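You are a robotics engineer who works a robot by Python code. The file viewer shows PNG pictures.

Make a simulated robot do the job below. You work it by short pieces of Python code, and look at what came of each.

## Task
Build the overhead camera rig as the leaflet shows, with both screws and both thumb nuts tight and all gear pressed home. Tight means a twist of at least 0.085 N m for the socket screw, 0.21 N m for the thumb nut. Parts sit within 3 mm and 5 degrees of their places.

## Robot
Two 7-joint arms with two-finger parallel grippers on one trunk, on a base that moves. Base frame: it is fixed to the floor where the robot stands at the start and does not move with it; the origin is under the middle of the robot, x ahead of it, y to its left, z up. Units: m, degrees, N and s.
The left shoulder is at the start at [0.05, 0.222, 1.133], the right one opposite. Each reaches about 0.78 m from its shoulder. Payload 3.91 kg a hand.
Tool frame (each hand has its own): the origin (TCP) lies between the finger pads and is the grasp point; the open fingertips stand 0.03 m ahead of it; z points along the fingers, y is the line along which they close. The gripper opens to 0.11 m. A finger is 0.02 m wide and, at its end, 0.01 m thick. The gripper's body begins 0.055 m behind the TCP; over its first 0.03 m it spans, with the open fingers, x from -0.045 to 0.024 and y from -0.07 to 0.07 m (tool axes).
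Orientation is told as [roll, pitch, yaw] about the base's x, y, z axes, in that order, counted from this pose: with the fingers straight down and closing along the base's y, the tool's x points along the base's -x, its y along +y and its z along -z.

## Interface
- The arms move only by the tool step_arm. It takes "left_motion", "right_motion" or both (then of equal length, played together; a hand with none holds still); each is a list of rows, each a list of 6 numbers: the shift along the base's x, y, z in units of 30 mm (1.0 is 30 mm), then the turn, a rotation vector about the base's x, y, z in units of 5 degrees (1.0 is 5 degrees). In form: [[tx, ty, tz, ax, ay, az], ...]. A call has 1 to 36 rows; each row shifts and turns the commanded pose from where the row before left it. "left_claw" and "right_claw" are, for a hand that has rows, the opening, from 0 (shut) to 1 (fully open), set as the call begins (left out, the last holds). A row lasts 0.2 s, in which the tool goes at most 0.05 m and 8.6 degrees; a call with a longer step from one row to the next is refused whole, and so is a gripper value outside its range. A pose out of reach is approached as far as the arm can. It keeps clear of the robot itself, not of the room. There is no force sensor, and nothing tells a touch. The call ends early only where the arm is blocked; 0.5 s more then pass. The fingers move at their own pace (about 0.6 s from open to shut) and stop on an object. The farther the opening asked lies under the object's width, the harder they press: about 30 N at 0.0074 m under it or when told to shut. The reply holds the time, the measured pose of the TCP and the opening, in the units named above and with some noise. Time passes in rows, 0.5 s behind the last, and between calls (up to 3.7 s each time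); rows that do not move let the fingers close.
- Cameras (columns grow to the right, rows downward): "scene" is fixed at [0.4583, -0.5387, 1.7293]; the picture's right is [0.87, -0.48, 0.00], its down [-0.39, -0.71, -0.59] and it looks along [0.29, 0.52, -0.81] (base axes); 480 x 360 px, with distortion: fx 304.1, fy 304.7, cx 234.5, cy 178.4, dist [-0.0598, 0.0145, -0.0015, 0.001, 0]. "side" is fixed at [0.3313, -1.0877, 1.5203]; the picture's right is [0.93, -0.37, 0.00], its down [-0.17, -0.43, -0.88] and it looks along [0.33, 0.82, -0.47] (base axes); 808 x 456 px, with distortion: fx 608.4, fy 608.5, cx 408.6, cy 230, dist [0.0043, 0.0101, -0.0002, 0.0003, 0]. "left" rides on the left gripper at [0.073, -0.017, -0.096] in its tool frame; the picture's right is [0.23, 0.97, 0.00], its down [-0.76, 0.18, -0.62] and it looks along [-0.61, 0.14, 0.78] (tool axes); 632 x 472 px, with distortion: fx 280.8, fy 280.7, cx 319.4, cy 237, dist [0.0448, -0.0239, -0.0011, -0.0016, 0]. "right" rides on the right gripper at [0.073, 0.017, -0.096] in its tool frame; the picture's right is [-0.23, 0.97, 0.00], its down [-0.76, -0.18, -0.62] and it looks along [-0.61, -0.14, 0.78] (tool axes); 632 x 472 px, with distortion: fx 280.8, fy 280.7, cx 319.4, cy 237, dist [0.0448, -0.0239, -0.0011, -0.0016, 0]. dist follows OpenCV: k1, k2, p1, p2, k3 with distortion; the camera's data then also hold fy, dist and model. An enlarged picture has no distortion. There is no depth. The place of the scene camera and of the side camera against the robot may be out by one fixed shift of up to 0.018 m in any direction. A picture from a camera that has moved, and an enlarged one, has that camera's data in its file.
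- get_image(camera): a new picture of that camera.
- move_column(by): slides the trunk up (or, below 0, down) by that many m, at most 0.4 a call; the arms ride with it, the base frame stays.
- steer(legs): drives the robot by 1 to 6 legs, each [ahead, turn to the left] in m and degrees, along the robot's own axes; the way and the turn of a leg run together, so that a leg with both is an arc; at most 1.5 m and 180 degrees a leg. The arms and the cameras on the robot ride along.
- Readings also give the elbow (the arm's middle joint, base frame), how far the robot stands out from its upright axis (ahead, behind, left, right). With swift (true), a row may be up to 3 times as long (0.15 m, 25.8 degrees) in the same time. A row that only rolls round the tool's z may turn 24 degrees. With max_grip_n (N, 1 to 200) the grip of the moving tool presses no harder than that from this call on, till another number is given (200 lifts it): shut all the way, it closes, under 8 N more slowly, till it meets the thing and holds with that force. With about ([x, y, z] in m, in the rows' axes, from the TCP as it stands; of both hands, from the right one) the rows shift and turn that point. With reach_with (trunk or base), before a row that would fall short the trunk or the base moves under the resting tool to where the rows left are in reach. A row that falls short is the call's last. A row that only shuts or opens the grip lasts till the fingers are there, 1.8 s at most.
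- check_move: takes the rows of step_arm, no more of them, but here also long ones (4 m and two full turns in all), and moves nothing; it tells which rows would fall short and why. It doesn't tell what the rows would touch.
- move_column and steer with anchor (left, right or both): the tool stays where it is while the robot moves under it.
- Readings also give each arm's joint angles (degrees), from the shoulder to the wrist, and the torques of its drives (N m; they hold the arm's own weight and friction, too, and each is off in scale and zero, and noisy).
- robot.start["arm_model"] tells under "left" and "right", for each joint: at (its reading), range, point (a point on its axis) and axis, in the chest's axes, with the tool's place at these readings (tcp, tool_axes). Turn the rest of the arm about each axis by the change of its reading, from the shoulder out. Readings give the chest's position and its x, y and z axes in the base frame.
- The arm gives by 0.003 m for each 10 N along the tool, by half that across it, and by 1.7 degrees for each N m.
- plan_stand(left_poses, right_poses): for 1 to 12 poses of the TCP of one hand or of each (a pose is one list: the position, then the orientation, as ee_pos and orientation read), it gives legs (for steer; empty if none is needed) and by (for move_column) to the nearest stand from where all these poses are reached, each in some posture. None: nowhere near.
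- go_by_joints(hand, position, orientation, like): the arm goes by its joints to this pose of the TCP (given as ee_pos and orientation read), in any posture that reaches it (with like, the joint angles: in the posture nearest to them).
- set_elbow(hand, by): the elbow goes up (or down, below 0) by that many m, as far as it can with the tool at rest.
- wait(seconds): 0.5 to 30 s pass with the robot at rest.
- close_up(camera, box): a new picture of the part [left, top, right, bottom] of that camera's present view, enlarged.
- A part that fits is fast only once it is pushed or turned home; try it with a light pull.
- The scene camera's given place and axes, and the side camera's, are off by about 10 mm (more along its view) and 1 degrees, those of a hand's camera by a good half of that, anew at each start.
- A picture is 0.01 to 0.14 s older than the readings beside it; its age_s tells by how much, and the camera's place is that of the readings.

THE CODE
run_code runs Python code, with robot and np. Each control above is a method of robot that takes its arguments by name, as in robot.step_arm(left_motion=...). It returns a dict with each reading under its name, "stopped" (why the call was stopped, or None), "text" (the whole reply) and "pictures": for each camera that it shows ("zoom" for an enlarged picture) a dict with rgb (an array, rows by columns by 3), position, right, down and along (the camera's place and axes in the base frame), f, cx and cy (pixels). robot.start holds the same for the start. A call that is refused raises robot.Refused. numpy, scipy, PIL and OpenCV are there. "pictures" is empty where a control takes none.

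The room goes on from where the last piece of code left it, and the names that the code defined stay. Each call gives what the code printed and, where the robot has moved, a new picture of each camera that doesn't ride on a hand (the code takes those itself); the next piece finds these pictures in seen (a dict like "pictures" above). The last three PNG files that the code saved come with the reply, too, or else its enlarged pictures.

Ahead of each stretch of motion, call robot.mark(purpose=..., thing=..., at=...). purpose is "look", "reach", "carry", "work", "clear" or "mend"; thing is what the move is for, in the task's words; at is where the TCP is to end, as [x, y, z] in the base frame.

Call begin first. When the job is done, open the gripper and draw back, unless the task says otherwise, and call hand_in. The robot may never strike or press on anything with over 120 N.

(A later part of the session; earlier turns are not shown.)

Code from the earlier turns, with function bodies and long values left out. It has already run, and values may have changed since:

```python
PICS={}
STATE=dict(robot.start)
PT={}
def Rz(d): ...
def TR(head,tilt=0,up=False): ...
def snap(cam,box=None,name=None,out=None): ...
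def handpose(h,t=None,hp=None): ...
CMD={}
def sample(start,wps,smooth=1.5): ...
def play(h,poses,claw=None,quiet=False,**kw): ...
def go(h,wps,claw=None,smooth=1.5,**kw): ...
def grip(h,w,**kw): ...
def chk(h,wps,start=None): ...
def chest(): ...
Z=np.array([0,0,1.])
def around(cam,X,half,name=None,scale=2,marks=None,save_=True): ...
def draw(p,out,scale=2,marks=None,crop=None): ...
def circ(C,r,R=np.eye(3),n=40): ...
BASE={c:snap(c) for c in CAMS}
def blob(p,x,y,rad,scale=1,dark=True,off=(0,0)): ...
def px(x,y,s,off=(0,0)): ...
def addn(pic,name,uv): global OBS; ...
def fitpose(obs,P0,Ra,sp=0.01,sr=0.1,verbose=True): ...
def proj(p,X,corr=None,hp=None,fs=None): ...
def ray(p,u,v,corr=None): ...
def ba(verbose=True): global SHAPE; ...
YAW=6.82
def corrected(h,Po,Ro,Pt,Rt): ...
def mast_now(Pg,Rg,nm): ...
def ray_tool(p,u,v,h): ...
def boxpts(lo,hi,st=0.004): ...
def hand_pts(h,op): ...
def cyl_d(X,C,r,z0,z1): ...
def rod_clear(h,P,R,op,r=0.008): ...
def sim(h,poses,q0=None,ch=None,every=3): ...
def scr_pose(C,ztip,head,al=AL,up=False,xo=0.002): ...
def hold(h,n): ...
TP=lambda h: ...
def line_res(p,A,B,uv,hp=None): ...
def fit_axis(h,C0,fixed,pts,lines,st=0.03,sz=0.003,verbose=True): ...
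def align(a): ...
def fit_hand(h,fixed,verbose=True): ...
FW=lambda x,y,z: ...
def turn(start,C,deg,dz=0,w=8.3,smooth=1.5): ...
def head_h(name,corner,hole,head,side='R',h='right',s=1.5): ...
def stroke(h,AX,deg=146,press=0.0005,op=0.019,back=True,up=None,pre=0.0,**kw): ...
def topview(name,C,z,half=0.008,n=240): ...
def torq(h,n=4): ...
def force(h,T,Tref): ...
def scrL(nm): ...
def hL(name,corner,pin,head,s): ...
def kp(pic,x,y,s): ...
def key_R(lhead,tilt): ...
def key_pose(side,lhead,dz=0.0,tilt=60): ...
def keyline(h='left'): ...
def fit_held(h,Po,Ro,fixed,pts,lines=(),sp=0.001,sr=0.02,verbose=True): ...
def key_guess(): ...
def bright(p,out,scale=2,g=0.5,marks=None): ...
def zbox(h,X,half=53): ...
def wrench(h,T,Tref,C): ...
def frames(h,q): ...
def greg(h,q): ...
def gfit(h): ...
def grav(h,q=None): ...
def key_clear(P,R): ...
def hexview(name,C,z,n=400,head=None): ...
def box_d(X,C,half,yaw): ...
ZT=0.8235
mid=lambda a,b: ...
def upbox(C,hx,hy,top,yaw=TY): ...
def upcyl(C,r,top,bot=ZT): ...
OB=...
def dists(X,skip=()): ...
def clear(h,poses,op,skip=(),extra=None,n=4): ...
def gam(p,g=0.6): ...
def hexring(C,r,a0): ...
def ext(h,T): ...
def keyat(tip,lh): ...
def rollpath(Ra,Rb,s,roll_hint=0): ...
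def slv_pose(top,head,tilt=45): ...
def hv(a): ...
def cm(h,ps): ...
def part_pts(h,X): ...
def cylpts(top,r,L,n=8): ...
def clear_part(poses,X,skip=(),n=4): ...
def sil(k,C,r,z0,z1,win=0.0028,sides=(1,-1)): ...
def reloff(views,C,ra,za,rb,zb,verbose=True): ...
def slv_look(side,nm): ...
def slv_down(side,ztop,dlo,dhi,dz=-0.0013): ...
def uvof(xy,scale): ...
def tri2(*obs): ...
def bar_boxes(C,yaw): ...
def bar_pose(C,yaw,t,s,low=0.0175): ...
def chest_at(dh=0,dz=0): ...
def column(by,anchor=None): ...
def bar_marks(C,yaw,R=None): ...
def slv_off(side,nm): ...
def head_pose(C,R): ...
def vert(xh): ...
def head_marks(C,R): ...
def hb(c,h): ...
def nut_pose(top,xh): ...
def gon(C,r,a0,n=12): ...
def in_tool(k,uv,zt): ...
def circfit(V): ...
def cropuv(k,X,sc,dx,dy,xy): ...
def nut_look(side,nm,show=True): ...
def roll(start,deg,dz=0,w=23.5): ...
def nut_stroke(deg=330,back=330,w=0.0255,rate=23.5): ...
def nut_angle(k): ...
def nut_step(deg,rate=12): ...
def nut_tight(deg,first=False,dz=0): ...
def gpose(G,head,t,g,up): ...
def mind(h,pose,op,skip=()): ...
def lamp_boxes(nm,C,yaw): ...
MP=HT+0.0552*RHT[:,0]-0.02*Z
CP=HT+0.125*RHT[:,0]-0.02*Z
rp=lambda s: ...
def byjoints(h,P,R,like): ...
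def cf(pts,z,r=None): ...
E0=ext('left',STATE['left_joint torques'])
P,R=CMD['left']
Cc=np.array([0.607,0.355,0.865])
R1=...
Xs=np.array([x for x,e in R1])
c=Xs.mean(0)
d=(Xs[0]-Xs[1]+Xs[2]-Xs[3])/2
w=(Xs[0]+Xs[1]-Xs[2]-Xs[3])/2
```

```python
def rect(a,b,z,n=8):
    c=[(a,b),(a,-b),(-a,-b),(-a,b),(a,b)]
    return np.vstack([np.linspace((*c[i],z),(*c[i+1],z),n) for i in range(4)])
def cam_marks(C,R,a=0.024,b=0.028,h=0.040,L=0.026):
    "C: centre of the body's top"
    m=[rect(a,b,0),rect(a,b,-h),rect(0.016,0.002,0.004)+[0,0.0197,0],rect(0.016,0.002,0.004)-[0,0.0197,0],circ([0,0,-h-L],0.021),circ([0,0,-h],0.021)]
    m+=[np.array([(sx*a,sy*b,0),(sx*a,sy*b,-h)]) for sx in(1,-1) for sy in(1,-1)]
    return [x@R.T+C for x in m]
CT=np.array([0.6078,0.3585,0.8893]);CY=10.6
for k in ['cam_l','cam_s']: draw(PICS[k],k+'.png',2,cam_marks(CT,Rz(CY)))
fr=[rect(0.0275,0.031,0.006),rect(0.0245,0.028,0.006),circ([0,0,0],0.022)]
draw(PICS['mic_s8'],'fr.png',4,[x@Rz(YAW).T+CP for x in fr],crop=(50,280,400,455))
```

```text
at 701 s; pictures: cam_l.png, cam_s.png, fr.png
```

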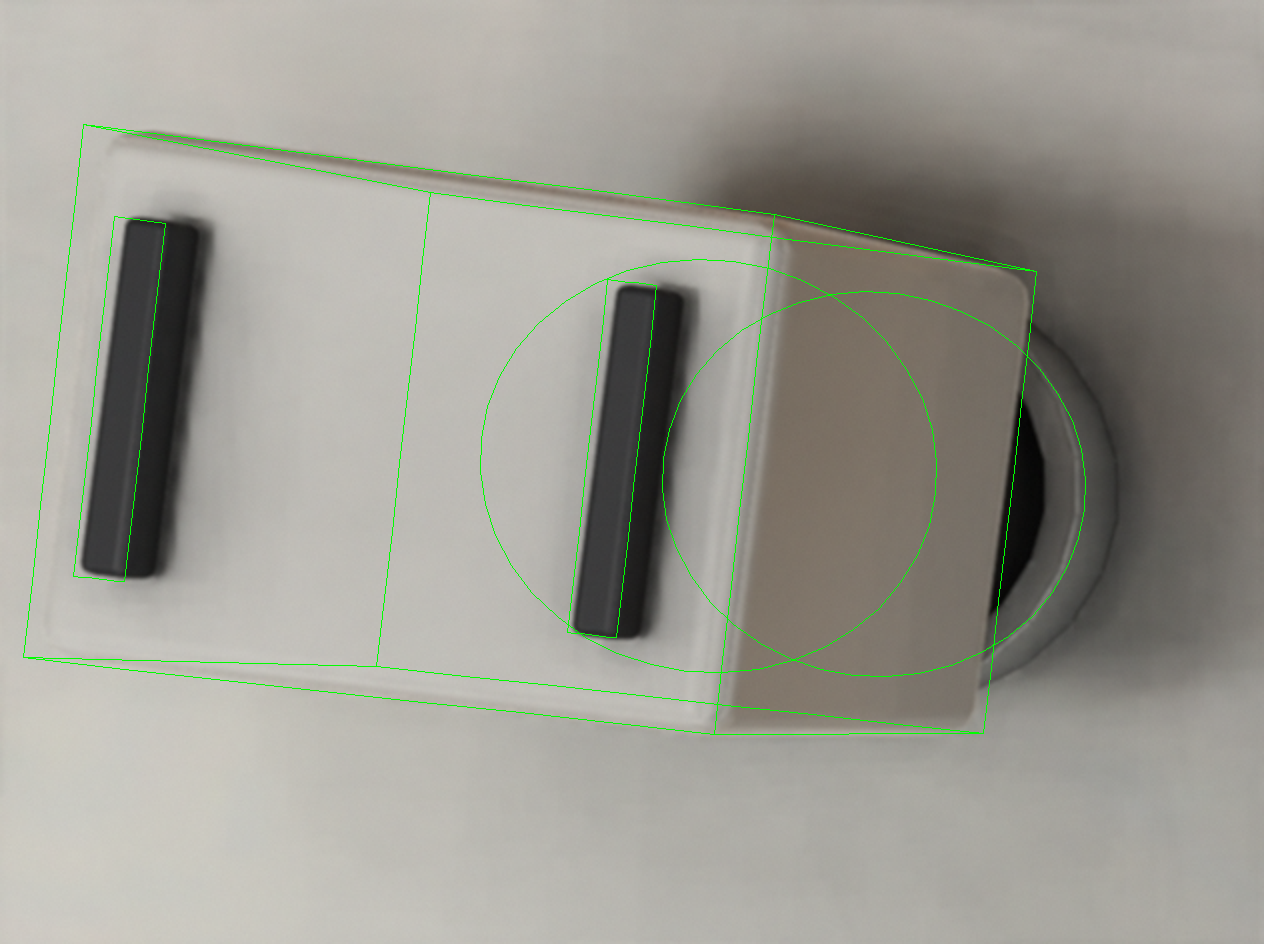

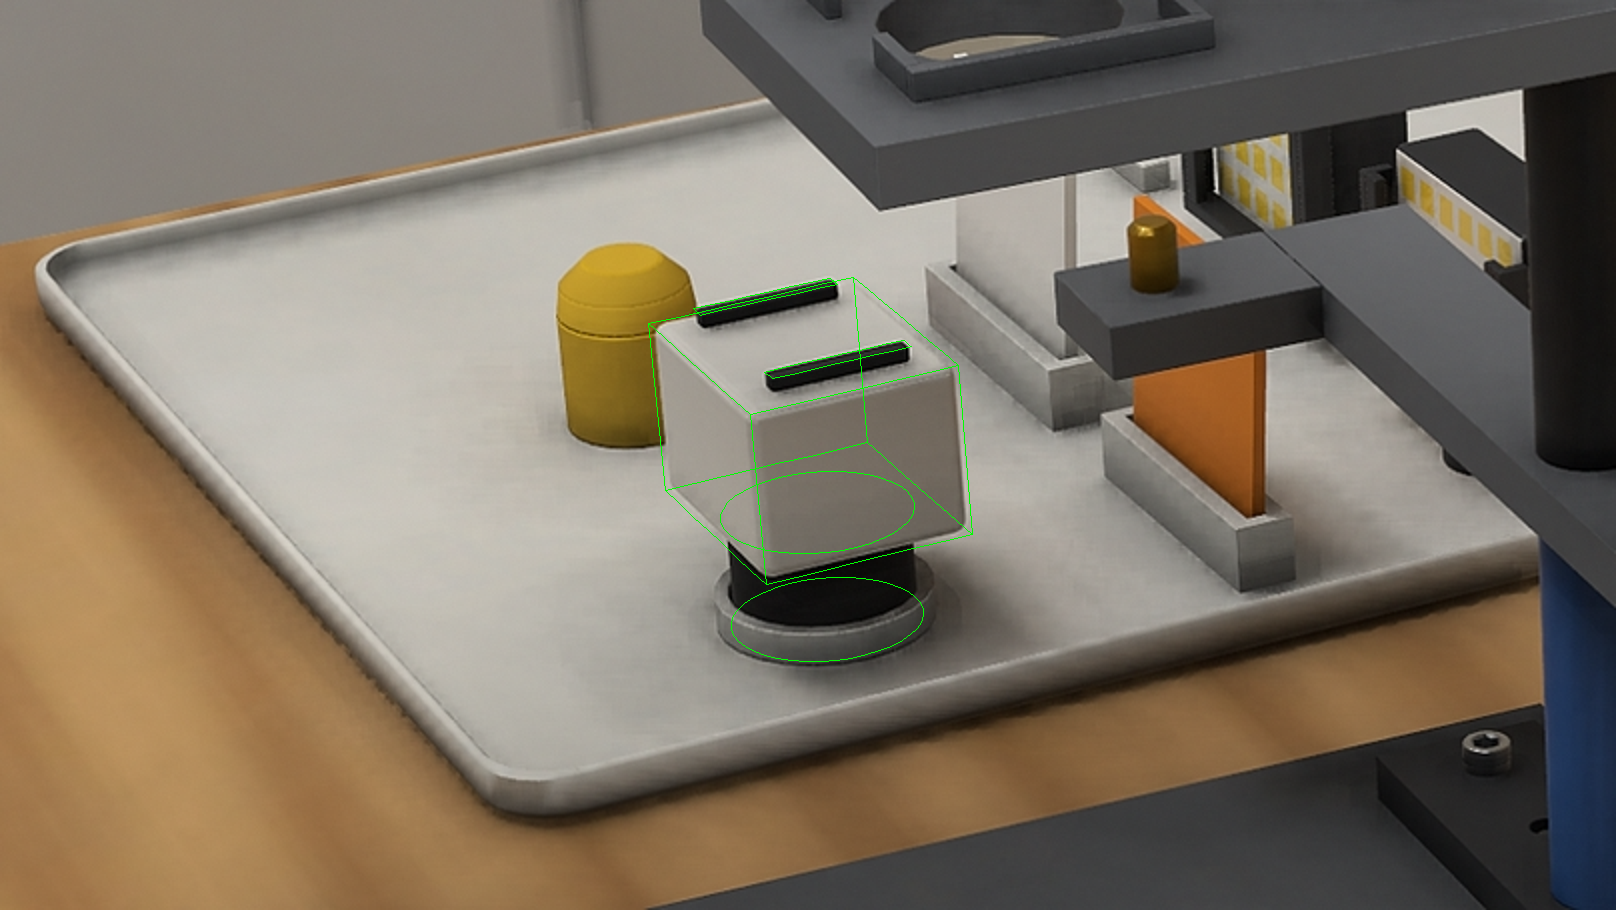

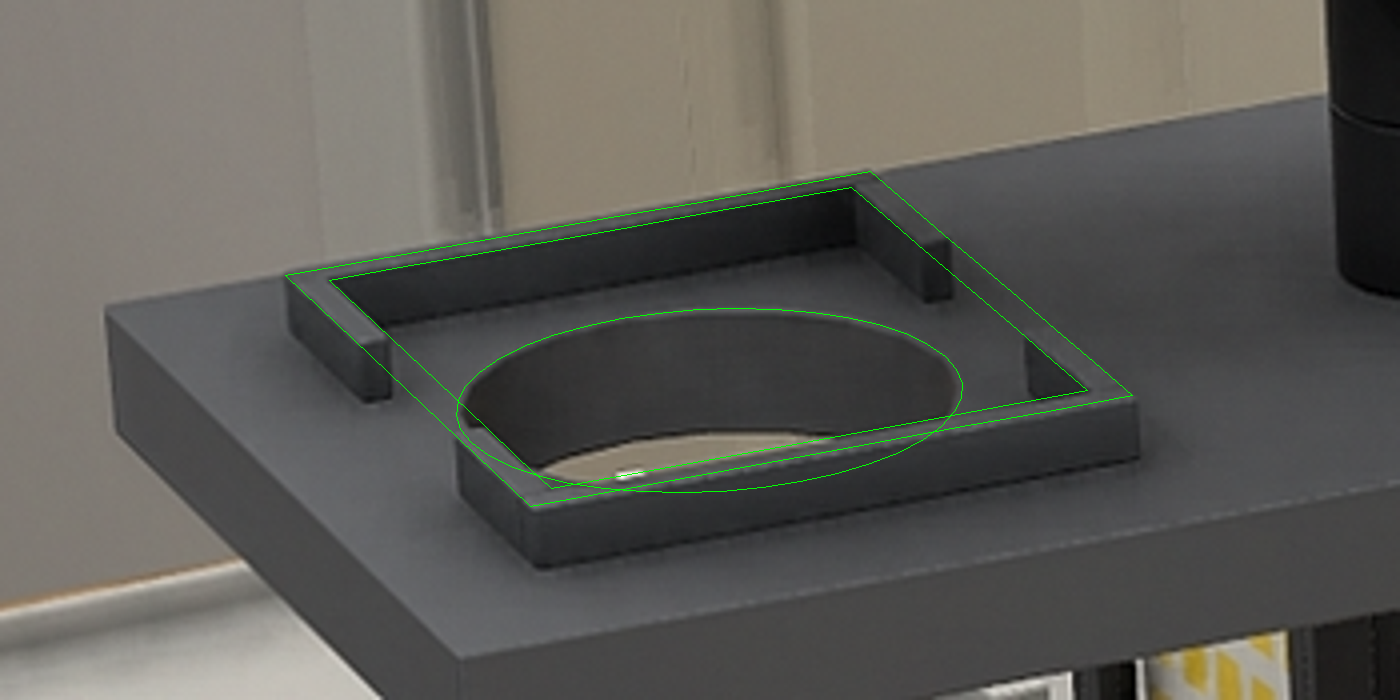

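```python
CT=np.array([0.6078,0.3583,0.8885]);CY=10.6
OB['camera']=upbox(CT,0.0235,0.0275,0.8925,CY)
P,R=CMD['left']
for tt in [0,15,25]:
    print('== tilt',tt)
    Pg,Rg=gpose(CT-0.017*Z,CY,tt,0.016,True)
    Ph,Rh=gpose(CP+(0.022+0.035)*Z,YAW,tt,0.016,True)
    A=[(P-0.03*R[:,2]+0.02*Z,R,20),(np.array([0.65,0.22,1.17]),TR(8,(tt+38)/2,True),40),(np.array([0.64,0.33,1.05]),Rg,40),(Pg-0.06*Rg[:,2],Rg,40),(Pg,Rg,12)]
    ps=sample(CMD['left'],A);q=sim('left',ps,every=4);clear('left',ps[2:],0.07,skip=('camera',));cm('left',ps)
    Bm=[(Pg+0.03*Z,Rg,10),(np.array([0.64,0.30,1.10]),Rg,40),(Ph+np.array([0.015,0.08,0.03]),Rh,40),(Ph,Rh,15),(Ph-0.035*Z,Rh,15)]
    ps2=sample((Pg,Rg),Bm);q=sim('left',ps2,q0=q,every=5);clear('left',ps2,0.07,skip=('camera',));cm('left',ps+ps2)
```

```text
== tilt 0
0 [ 35. 127. -17. 134. -91.  80.  84.] err 0.0 elb [0.44 0.36 1.29] wr [0.54 0.09 1.28]
4 [ 50. 130. -25. 122. -75.  89.  62.] err 0.0 elb [0.4  0.39 1.27] wr [0.56 0.16 1.34]
8 [ 63. 134. -55. 109. -71.  92.  38.] err 0.0 elb [0.36 0.41 1.23] wr [0.62 0.29 1.28]
12 [ 70. 138. -85. 110. -79.  77.  29.] err 0.0 elb [0.34 0.42 1.21] wr [0.61 0.36 1.15]
16 [ 73. 136. -96. 109. -84.  69.  29.] err 0.0 elb [0.35 0.43 1.19] wr [0.61 0.36 1.09]
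18 [ 73. 135. -98. 109. -85.  67.  30.] err 0.0 elb [0.35 0.43 1.19] wr [0.61 0.36 1.08]
clear: mic -2.2@1, table 34.0@16, earN 43.0@9, pinN 50.0@9
check (x1): every row is in reach
0 [ 73. 135. -98. 109. -85.  68.  29.] err 0.0 elb [0.35 0.43 1.19] wr [0.61 0.36 1.08]
5 [ 68. 136. -75. 110. -75.  85.  32.] err 0.0 elb [0.35 0.42 1.21] wr [0.62 0.33 1.19]
10 [ 53. 127. -34. 108. -61. 105.  51.] err 0.0 elb [0.41 0.39 1.25] wr [0.62 0.22 1.33]
15 [ 36. 120. -14. 114. -57. 102.  68.] err 0.0 elb [0.46 0.36 1.26] wr [0.6  0.13 1.33]
20 [ 33. 117. -15. 121. -60.  95.  74.] err 0.0 elb [0.47 0.36 1.25] wr [0.6  0.1  1.29]
clear: frame 4.5@20, head 8.0@20, mic 32.2@12, earN 35.3@4
check (x2): every row is in reach
== tilt 15
0 [ 35. 127. -17. 134. -91.  80.  84.] err 0.0 elb [0.44 0.36 1.29] wr [0.54 0.09 1.28]
4 [ 52. 131. -26. 125. -79.  87.  63.] err 0.0 elb [0.39 0.39 1.27] wr [0.55 0.16 1.33]
8 [ 69. 139. -58. 118. -80.  83.  41.] err 0.0 elb [0.33 0.42 1.22] wr [0.58 0.29 1.27]
12 [ 140.  144.  -91.  121. -121.  112.   22.] err 18.9 elb [0.35 0.37 0.96] wr [0.56 0.34 1.15]
13 [  3. 144. -90. 121.  23.  12. -55.] err 16.5 elb [0.45 0.28 1.36] wr [0.55 0.35 1.11]
14 [  6. 144. -90. 122.  15.  10. -47.] err 5.2 elb [0.44 0.28 1.36] wr [0.55 0.35 1.1 ]
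16 [  6. 140. -90. 121.  15.   7. -47.] err 0.0 elb [0.45 0.29 1.35] wr [0.55 0.35 1.08]
18 [  7. 137. -90. 120.  15.   5. -48.] err 0.0 elb [0.46 0.3  1.34] wr [0.56 0.35 1.07]
clear: mic -3.2@1, table 31.8@16, earN 43.6@9, pinN 51.1@9
check (x1): left hand would fall short: row 13, 14 (row 13: joint 2 at its end (1 is at the shoulder); short by 0.011 m and 0.0 degrees; another posture of the arm reaches the last pose; with reach_with the robot looks for a place from which the rows are in reach)
0 [  7. 138. -90. 120.  15.   5. -48.] err 0.0 elb [0.46 0.3  1.34] wr [0.56 0.35 1.07]
3 [ 38. 144. -91. 121. -77.  29.  34.] err 6.6 elb [0.36 0.37 1.32] wr [0.56 0.34 1.11]
4 [ 117.  144.  -90.  122. -109.  102.   30.] err 1.0 elb [0.31 0.41 1.03] wr [0.57 0.33 1.15]
5 [ 116.  139.  -84.  121. -105.  108.   34.] err 0.0 elb [0.34 0.42 1.04] wr [0.57 0.32 1.18]
10 [ 77. 119. -40. 120. -77. 112.  59.] err 0.0 elb [0.42 0.41 1.18] wr [0.57 0.21 1.33]
15 [ 53. 107. -16. 125. -73. 112.  80.] err 0.0 elb [0.49 0.37 1.2 ] wr [0.55 0.12 1.33]
20 [ 50. 106. -20. 132. -77. 105.  86.] err 0.0 elb [0.5  0.36 1.2 ] wr [0.55 0.09 1.28]
clear: frame 4.0@20, head 5.8@20, mic 31.1@13, earN 35.2@4
check (x2): left hand would fall short: row 7, 8, 9 (row 7: joint 2 at its end (1 is at the shoulder); short by 0.031 m and 0.0 degrees; another posture of the arm reaches the last pose; with reach_with the robot looks for a place from which the rows are in reach)
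== tilt 25
0 [ 35. 127. -17. 134. -91.  80.  84.] err 0.0 elb [0.44 0.36 1.29] wr [0.54 0.09 1.28]
4 [ 52. 132. -26. 128. -81.  85.  67.] err 0.0 elb [0.39 0.39 1.27] wr [0.54 0.15 1.32]
8 [ 72. 142. -58. 125. -86.  79.  45.] err 0.0 elb [0.31 0.42 1.21] wr [0.56 0.27 1.26]
11 [ 141.  144.  -86.  128. -122.  112.   22.] err 3.4 elb [0.35 0.37 0.96] wr [0.54 0.32 1.18]
12 [ 142.  144.  -88.  126. -123.  112.   22.] err 31.6 elb [0.36 0.37 0.95] wr [0.54 0.32 1.17]
13 [ 142.  144.  -86.  125. -124.  112.   21.] err 127.6 elb [0.36 0.37 0.95] wr [0.54 0.34 1.17]
14 [ 142.  144.  -88.  123. -125.  112.   20.] err 128.7 elb [0.36 0.37 0.95] wr [0.55 0.34 1.17]
15 [  21.  144.  -97.  129. -161.    6.  120.] err 10.5 elb [0.4  0.33 1.35] wr [0.51 0.34 1.08]
16 [  24.  144.  -98.  129. -161.    7.  118.] err 0.0 elb [0.39 0.33 1.34] wr [0.51 0.34 1.08]
19 [  26.  139.  -99.  126. -161.    9.  118.] err 0.0 elb [0.4  0.35 1.32] wr [0.52 0.34 1.06]
clear: mic -0.1@1, table 30.9@17, earN 44.1@10, pinN 51.0@9
check (x1): left hand would fall short: row 13, 14, 15, 16, 17, 18, 20 (row 13: joint 2, 6 at its end (1 is at the shoulder); short by 0.026 m and 0.0 degrees; another posture of the arm reaches the last pose; with reach_with the robot looks for a place from which the rows are in reach)
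0 [  26.  139.  -99.  126. -161.    9.  118.] err 0.0 elb [0.4  0.35 1.32] wr [0.52 0.34 1.06]
3 [  19.  144.  -94.  127. -161.    4.  122.] err 5.8 elb [0.4  0.32 1.35] wr [0.53 0.34 1.09]
4 [  71.  144.  -92.  126. -103.   56.   47.] err 27.8 elb [0.31 0.42 1.21] wr [0.56 0.31 1.11]
5 [ 133.  144.  -87.  128. -119.  112.   27.] err 51.6 elb [0.34 0.39 0.98] wr [0.54 0.32 1.17]
10 [ 93. 121. -51. 127. -89. 112.  56.] err 0.0 elb [0.41 0.42 1.14] wr [0.54 0.22 1.3 ]
15 [ 64. 108. -22. 132. -80. 112.  80.] err 0.0 elb [0.48 0.38 1.19] wr [0.52 0.13 1.32]
20 [ 53. 105. -20. 138. -84. 106.  90.] err 0.0 elb [0.49 0.37 1.19] wr [0.51 0.09 1.27]
21 [ 53. 106. -22. 139. -84. 104.  90.] err 0.0 elb [0.49 0.37 1.19] wr [0.51 0.09 1.27]
clear: frame 4.0@21, head 4.9@21, mic 29.3@13, table 34.1@0
check (x2): left hand would fall short: row 7, 8, 9, 10, 11, 12, 13 (row 7: joint 2, 6 at its end (1 is at the shoulder); short by 0.057 m and 0.0 degrees; another posture of the arm reaches the last pose; with reach_with the robot looks for a place from which the rows are in reach)
at 701 s; pictures: scene, side
```

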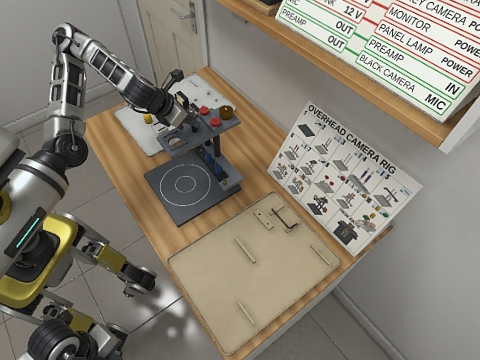

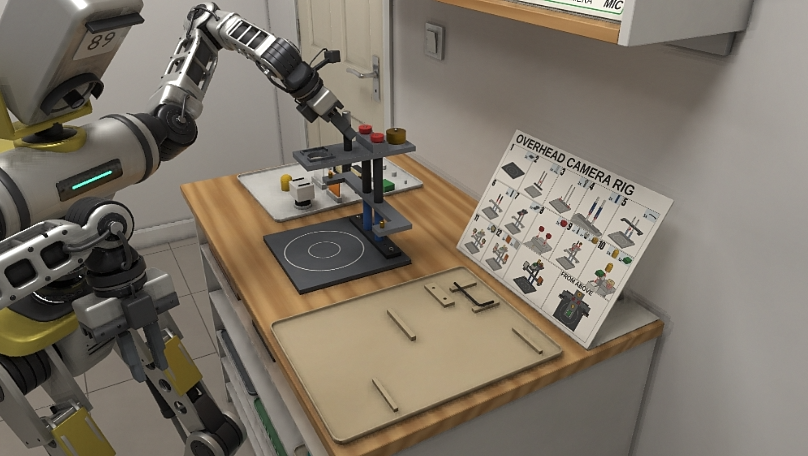

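```python
P,R=CMD['left']
Pg,Rg=gpose(CT-0.013*Z,CY,0,0.016,True)
P0=P-0.0025*Z
A=[(P0-0.075*R[:,2],R,24),(np.array([0.615,0.17,1.20]),TR(8,24,True),35),(np.array([0.635,0.27,1.14]),TR(10,6,True),42),(np.array([0.625,0.345,1.03]),Rg,42),(Pg+0.06*Z,Rg,35)]
ps=sample((P0,R),A);ps+=ps[-1:]
sim('left',ps,every=4);m=clear('left',ps,0.07);cm('left',ps)
if m>0.005:
    robot.mark(purpose="clear", thing="microphone", at=[float(x) for x in P0-0.075*R[:,2]])
    play('left',[(P0,R)],0.07)
    robot.mark(purpose="reach", thing="camera", at=[float(x) for x in Pg])
    play('left',ps)
    BASE['left']=snap('left',name='cam_p',out='cam_p.png')
    around('left',CT-0.02*Z,0.06,'cam_l2',marks=cam_marks(CT,Rz(CY),0.0235,0.0275,0.039,0.025))
```

```text
0 [ 35. 127. -17. 134. -91.  79.  85.] err 0.0 elb [0.43 0.36 1.29] wr [0.54 0.09 1.27]
4 [ 43. 131. -10. 129. -74.  90.  74.] err 0.0 elb [0.4  0.37 1.29] wr [0.51 0.11 1.35]
8 [ 60. 131. -40. 109. -68. 101.  46.] err 0.0 elb [0.38 0.41 1.24] wr [0.6  0.25 1.33]
12 [ 71. 137. -72. 107. -76.  90.  30.] err 0.0 elb [0.34 0.42 1.2 ] wr [0.62 0.34 1.21]
16 [ 75. 138. -87. 110. -82.  80.  29.] err 0.0 elb [0.33 0.43 1.19] wr [0.61 0.36 1.14]
clear: mic 24.7@0, camera 30.0@15, nutL 31.6@0, nutR 31.9@0
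check (x1): every row is in reach
t702.2 n1 left [0.6576, 0.105, 1.1171] res [ 0.7 -0.  -0.6] [-0.11  0.29 -0.18] op 69.7 q [34, 126, -19, 134, -92, 78, 84] tq [2.66, 6.15, 3.62, -2.72, -0.67, -0.06, -0.01] elb [0.44 0.36 1.29] cz 1.1355
t705.9 n17 left [0.6088, 0.3592, 0.9511] res [ 1.   0.9 -0.4] [-0.04 -0.31 -0.1 ] op 69.7 q [74, 138, -87, 110, -81, 78, 28] tq [-3.34, 2.38, 4.83, -0.86, -0.09, -0.1, 0.04] elb [0.33 0.42 1.19] cz 1.1348
at 706 s; pictures: scene, side, cam_p.png, cam_l2.png
```

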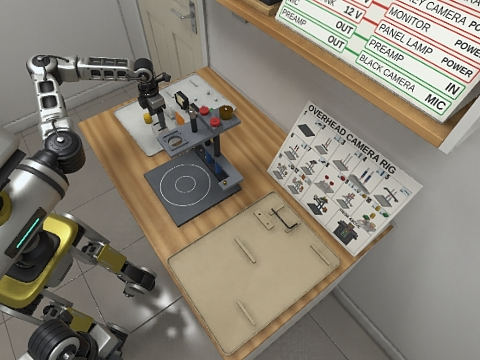

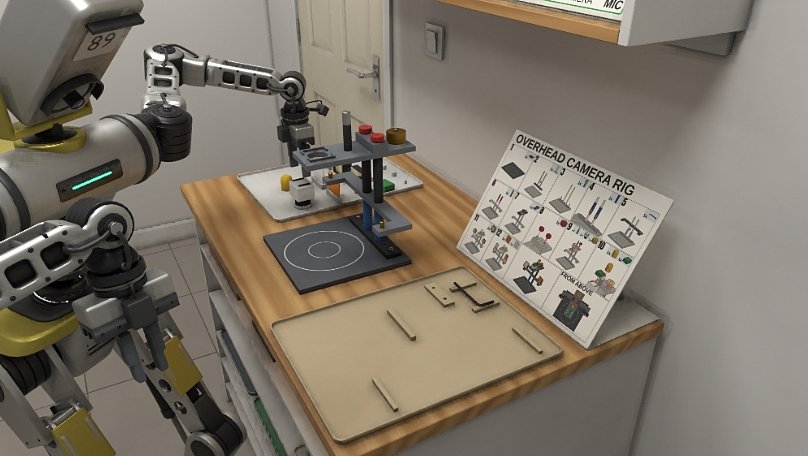

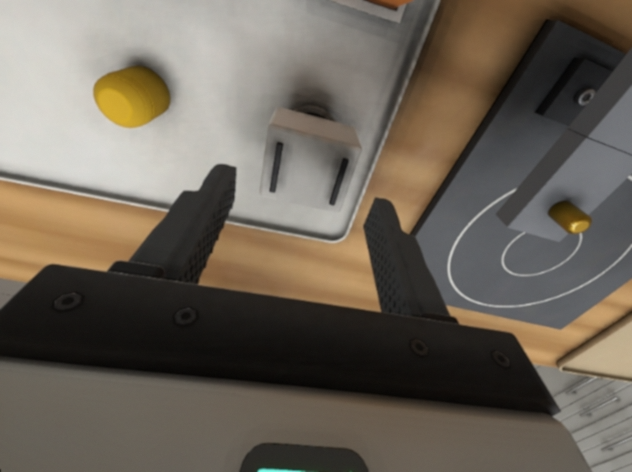

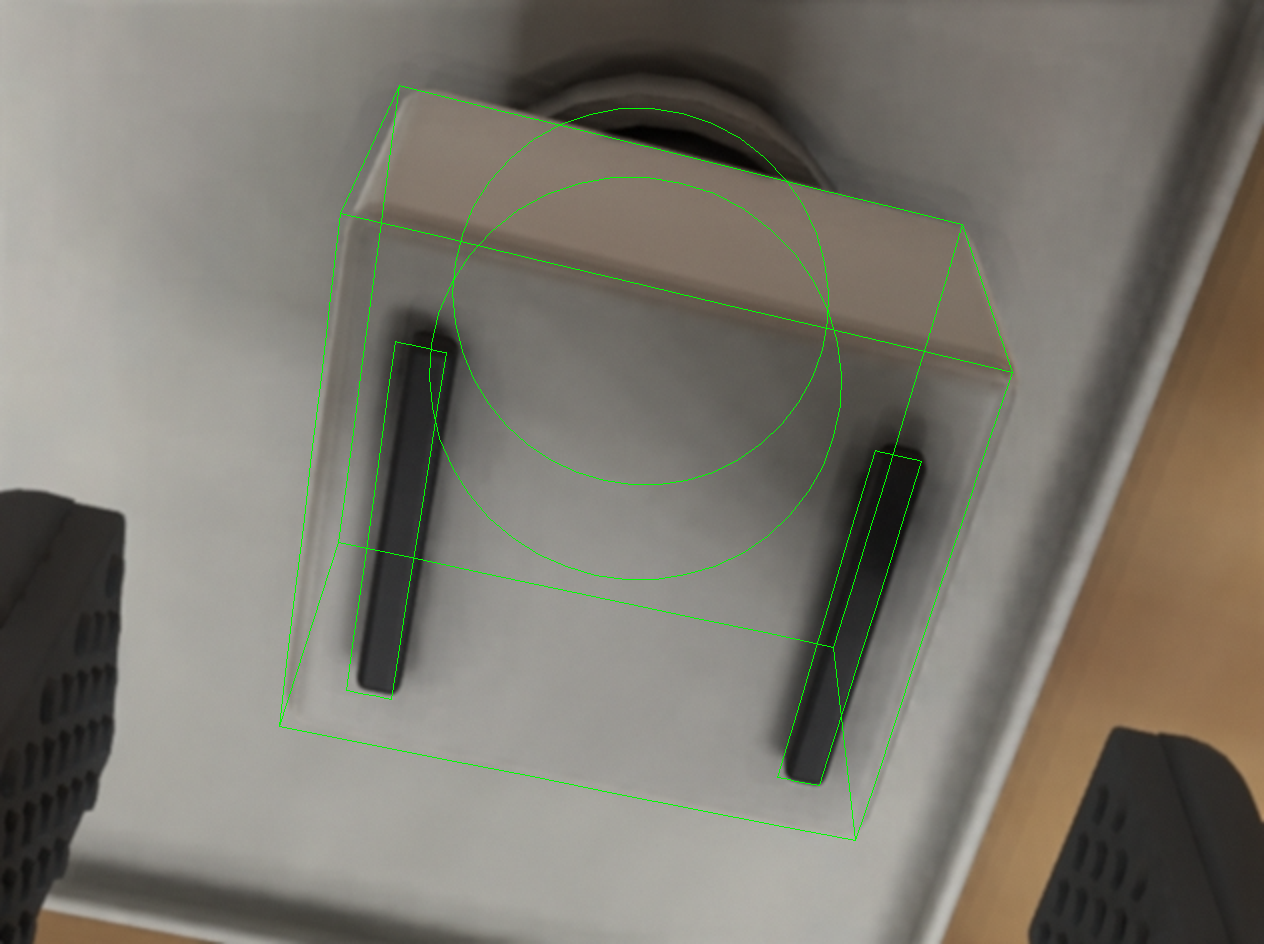

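```python
FT=np.array(PT['foam']);around('left',FT-0.02*Z,0.045,'foam_l',marks=[circ(FT,0.009),circ([FT[0],FT[1],ZT],0.014)])
around('side',FT-0.02*Z,0.04,'foam_s',save_=False);around('scene',FT-0.02*Z,0.04,'foam_c',save_=False)
Pg2=Pg+np.array([-0.0007,-0.0012,0.0003])
ps=sample(CMD['left'],[(Pg2+0.015*Z,Rg,22),(Pg2,Rg,9)])
play('left',ps)
grip('left',0.0,max_grip_n=200)
BASE['left']=snap('left',name='cam_g')
around('left',CT-0.02*Z,0.06,'cam_l3',marks=cam_marks(CT,Rz(CY),0.0235,0.0275,0.039,0.025));
```

```text
t707.3 n6 left [0.6071, 0.3562, 0.8908] res [ 0.  -0.9 -1. ] [-0.06 -0.21 -0.1 ] op 69.7 q [76, 135, -98, 109, -86, 69, 30] tq [-2.99, 2.14, 4.93, -0.59, -0.03, -0.06, 0.02] elb [0.34 0.43 1.18] cz 1.1382
t708.3 n1 left [0.607, 0.3566, 0.8911] res [-0.1 -0.5 -0.7] [ 0.04 -0.2  -0.1 ] op 55.7 q [76, 135, -98, 109, -86, 69, 30] tq [-2.84, 2.75, 4.84, -0.38, 0.04, -0.06, -0.01] elb [0.34 0.43 1.18] cz 1.1382
at 708 s; pictures: scene, side, foam_l.png, cam_l3.png
```

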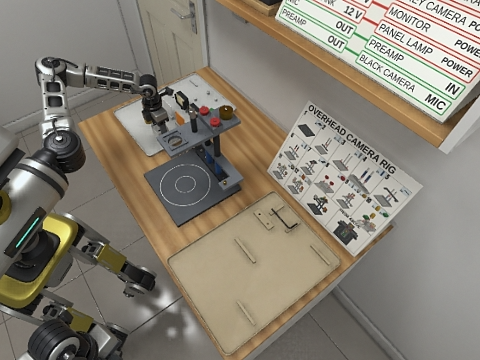

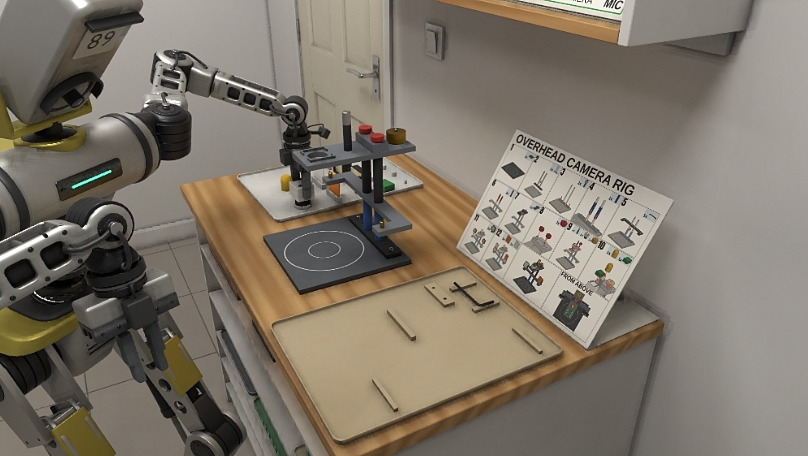

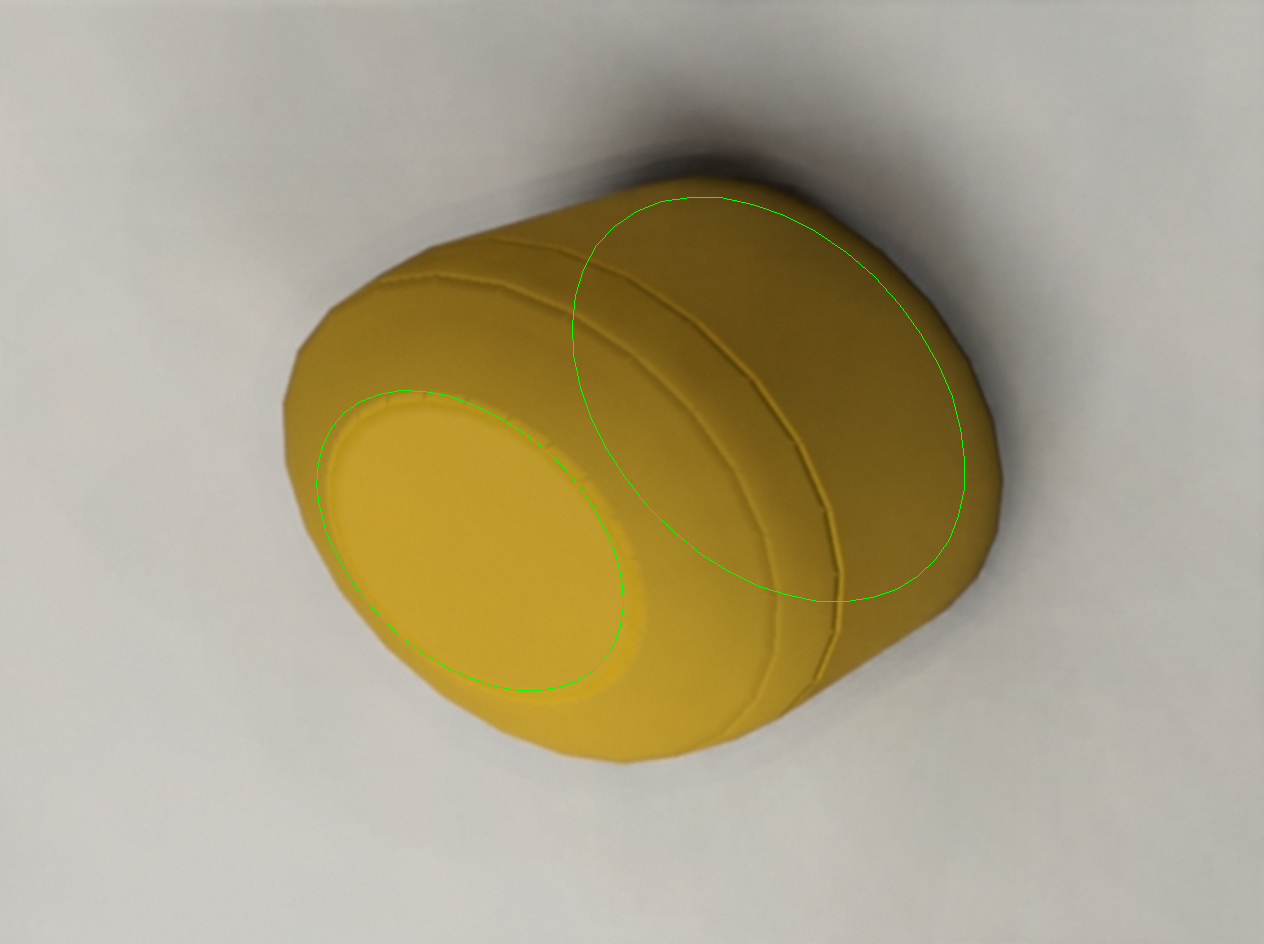

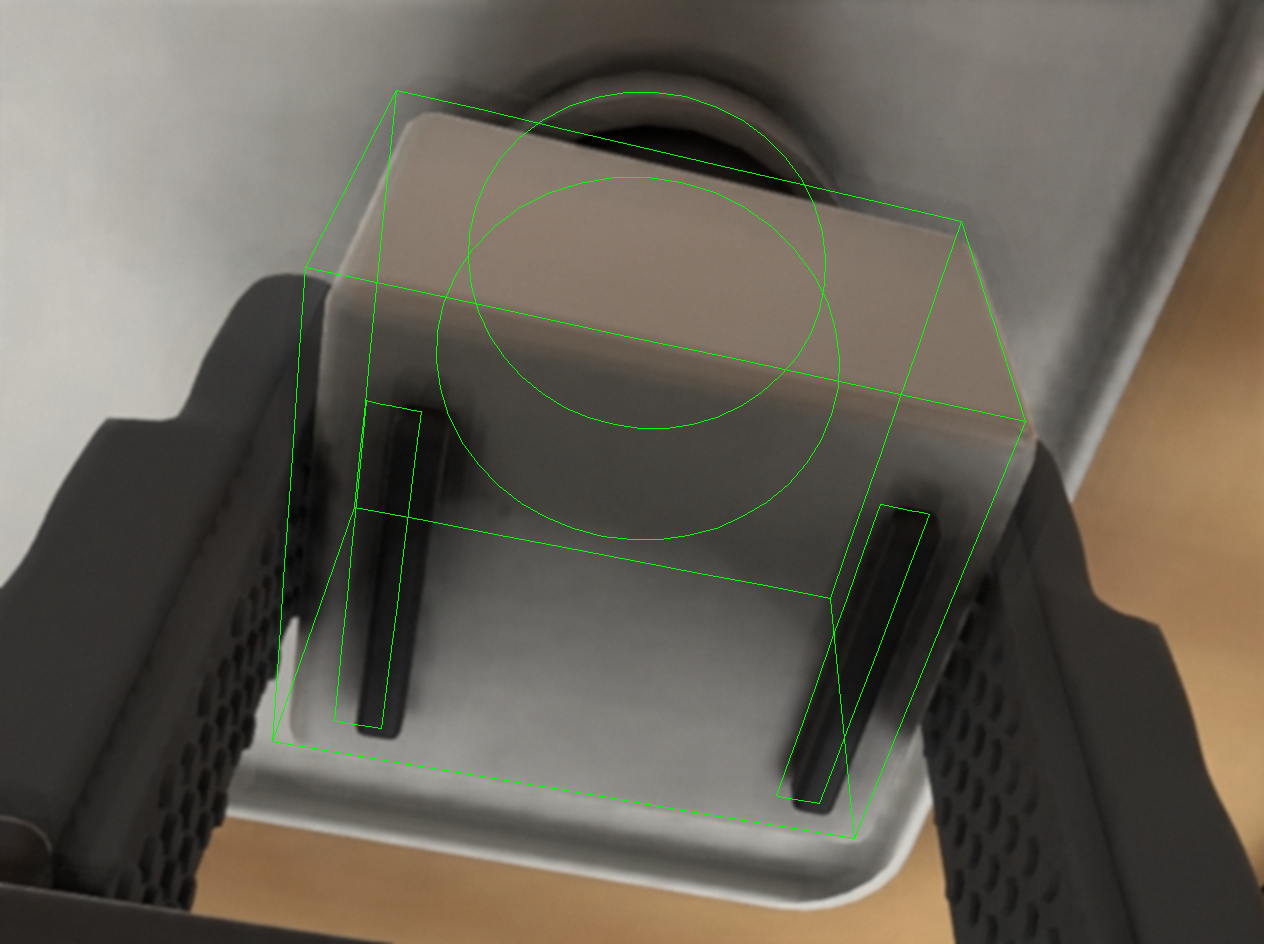

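```python
Pt,Rt=handpose('left')
CTh=CT+np.array([-0.0011,-0.0015,0]);CT_t=(CTh-Pt)@Rt;print(CT_t*1000)
OB.pop('camera',None)
Rh=TR(YAW,0,True);Ph=CP+(0.0643+0.0045)*Z-Rh@CT_t
P,R=CMD['left']
Bm=[(P+0.02*Z,R,10),(P+np.array([0.012,-0.005,0.10]),R,35),(np.array([0.635,0.27,1.14]),R,42),(Ph+np.array([0.008,0.07,0.04]),Rh,40),(Ph+0.026*Z,Rh,28),(Ph,Rh,9)]
ps=sample(CMD['left'],Bm);ps+=ps[-1:]
sim('left',ps,every=6)
ex=np.vstack([(x-Pt)@Rt for x in cam_marks(CTh,Rz(CY),0.0235,0.028,0.039,0.025)])
clear('left',ps[2:-5],0.056,extra=ex);cm('left',ps)
print([np.round((p[0]-Ph)*1000) for p in ps[-9:]])
```

```text
[-0.2676 -0.2513  2.5991]
0 [ 76. 135. -98. 109. -86.  70.  30.] err 0.0 elb [0.35 0.43 1.18] wr [0.61 0.36 1.09]
6 [ 68. 135. -66. 108. -73.  93.  35.] err 0.0 elb [0.36 0.42 1.22] wr [0.63 0.32 1.24]
12 [ 43. 120. -16. 111. -57. 109.  64.] err 0.0 elb [0.45 0.37 1.26] wr [0.61 0.16 1.36]
18 [ 30. 116.  -8. 117. -58. 101.  75.] err 0.0 elb [0.48 0.35 1.26] wr [0.6  0.1  1.32]
19 [ 30. 116.  -8. 117. -58. 101.  75.] err 0.0 elb [0.48 0.35 1.26] wr [0.6  0.1  1.32]
clear: frame 25.1@12, table 29.1@0, mic 30.4@11, head 31.1@12
check (x1): every row is in reach
[array([13., 87., 34.]), array([ 7., 57., 37.]), array([ 3., 30., 32.]), array([ 1.,  8., 26.]), array([ 0.,  0., 19.]), array([ 0.,  0., 10.]), array([0., 0., 3.]), array([0., 0., 0.]), array([0., 0., 0.])]
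at 708 s; pictures: scene, side
```

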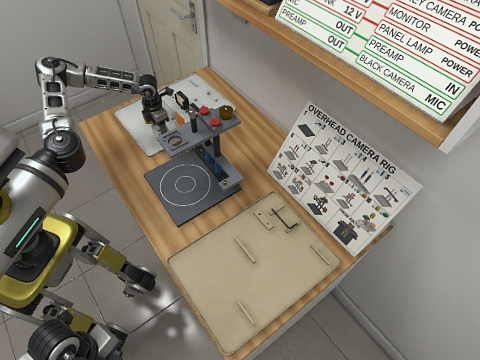

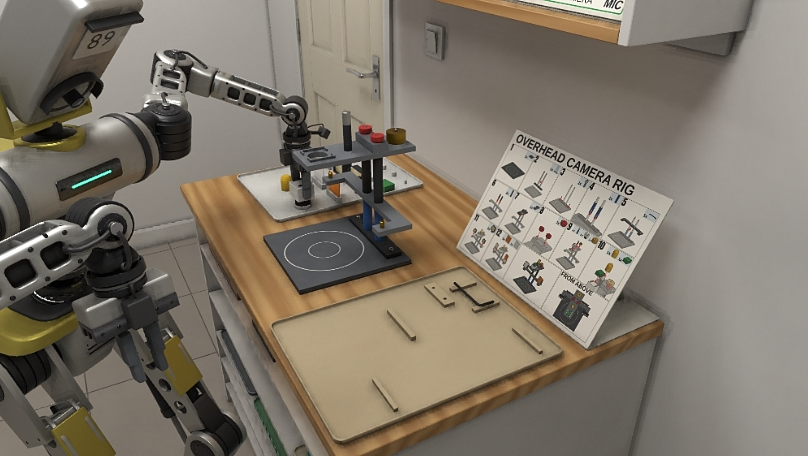

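```python
robot.mark(purpose="carry", thing="camera", at=[float(x) for x in Ph-0.0298*Z])
play('left',ps)
Pt,Rt=handpose('left');Cw=Pt+Rt@CT_t;Rw=Rt@Rh.T@Rz(YAW);print((Cw-CP)*1000)
FR=[x@Rz(YAW).T+CP for x in fr]
mk=cam_marks(Cw,Rw,0.0235,0.028,0.039,0.025)+FR
BASE['left']=snap('left',name='cam_h')
around('left',CP+0.03*Z,0.06,'cam_hl',marks=mk);around('side',CP+0.03*Z,0.05,'cam_hs',marks=mk);around('scene',CP+0.03*Z,0.05,'cam_hc',marks=mk);
```

```text
t712.4 n20 left [0.5988, 0.0985, 1.1305] res [-0.5 -0.7 -1.3] [ 0.16  0.32 -0.12] op 55.7 q [26, 128, -12, 116, -52, 91, 68] tq [3.21, 7.05, 4.23, -3.25, -0.06, -0.05, 0.01] elb [0.45 0.34 1.31] cz 1.1347
[-0.4792 -0.6601 67.5088]
at 712 s; pictures: scene, side, cam_hl.png, cam_hs.png, cam_hc.png
```

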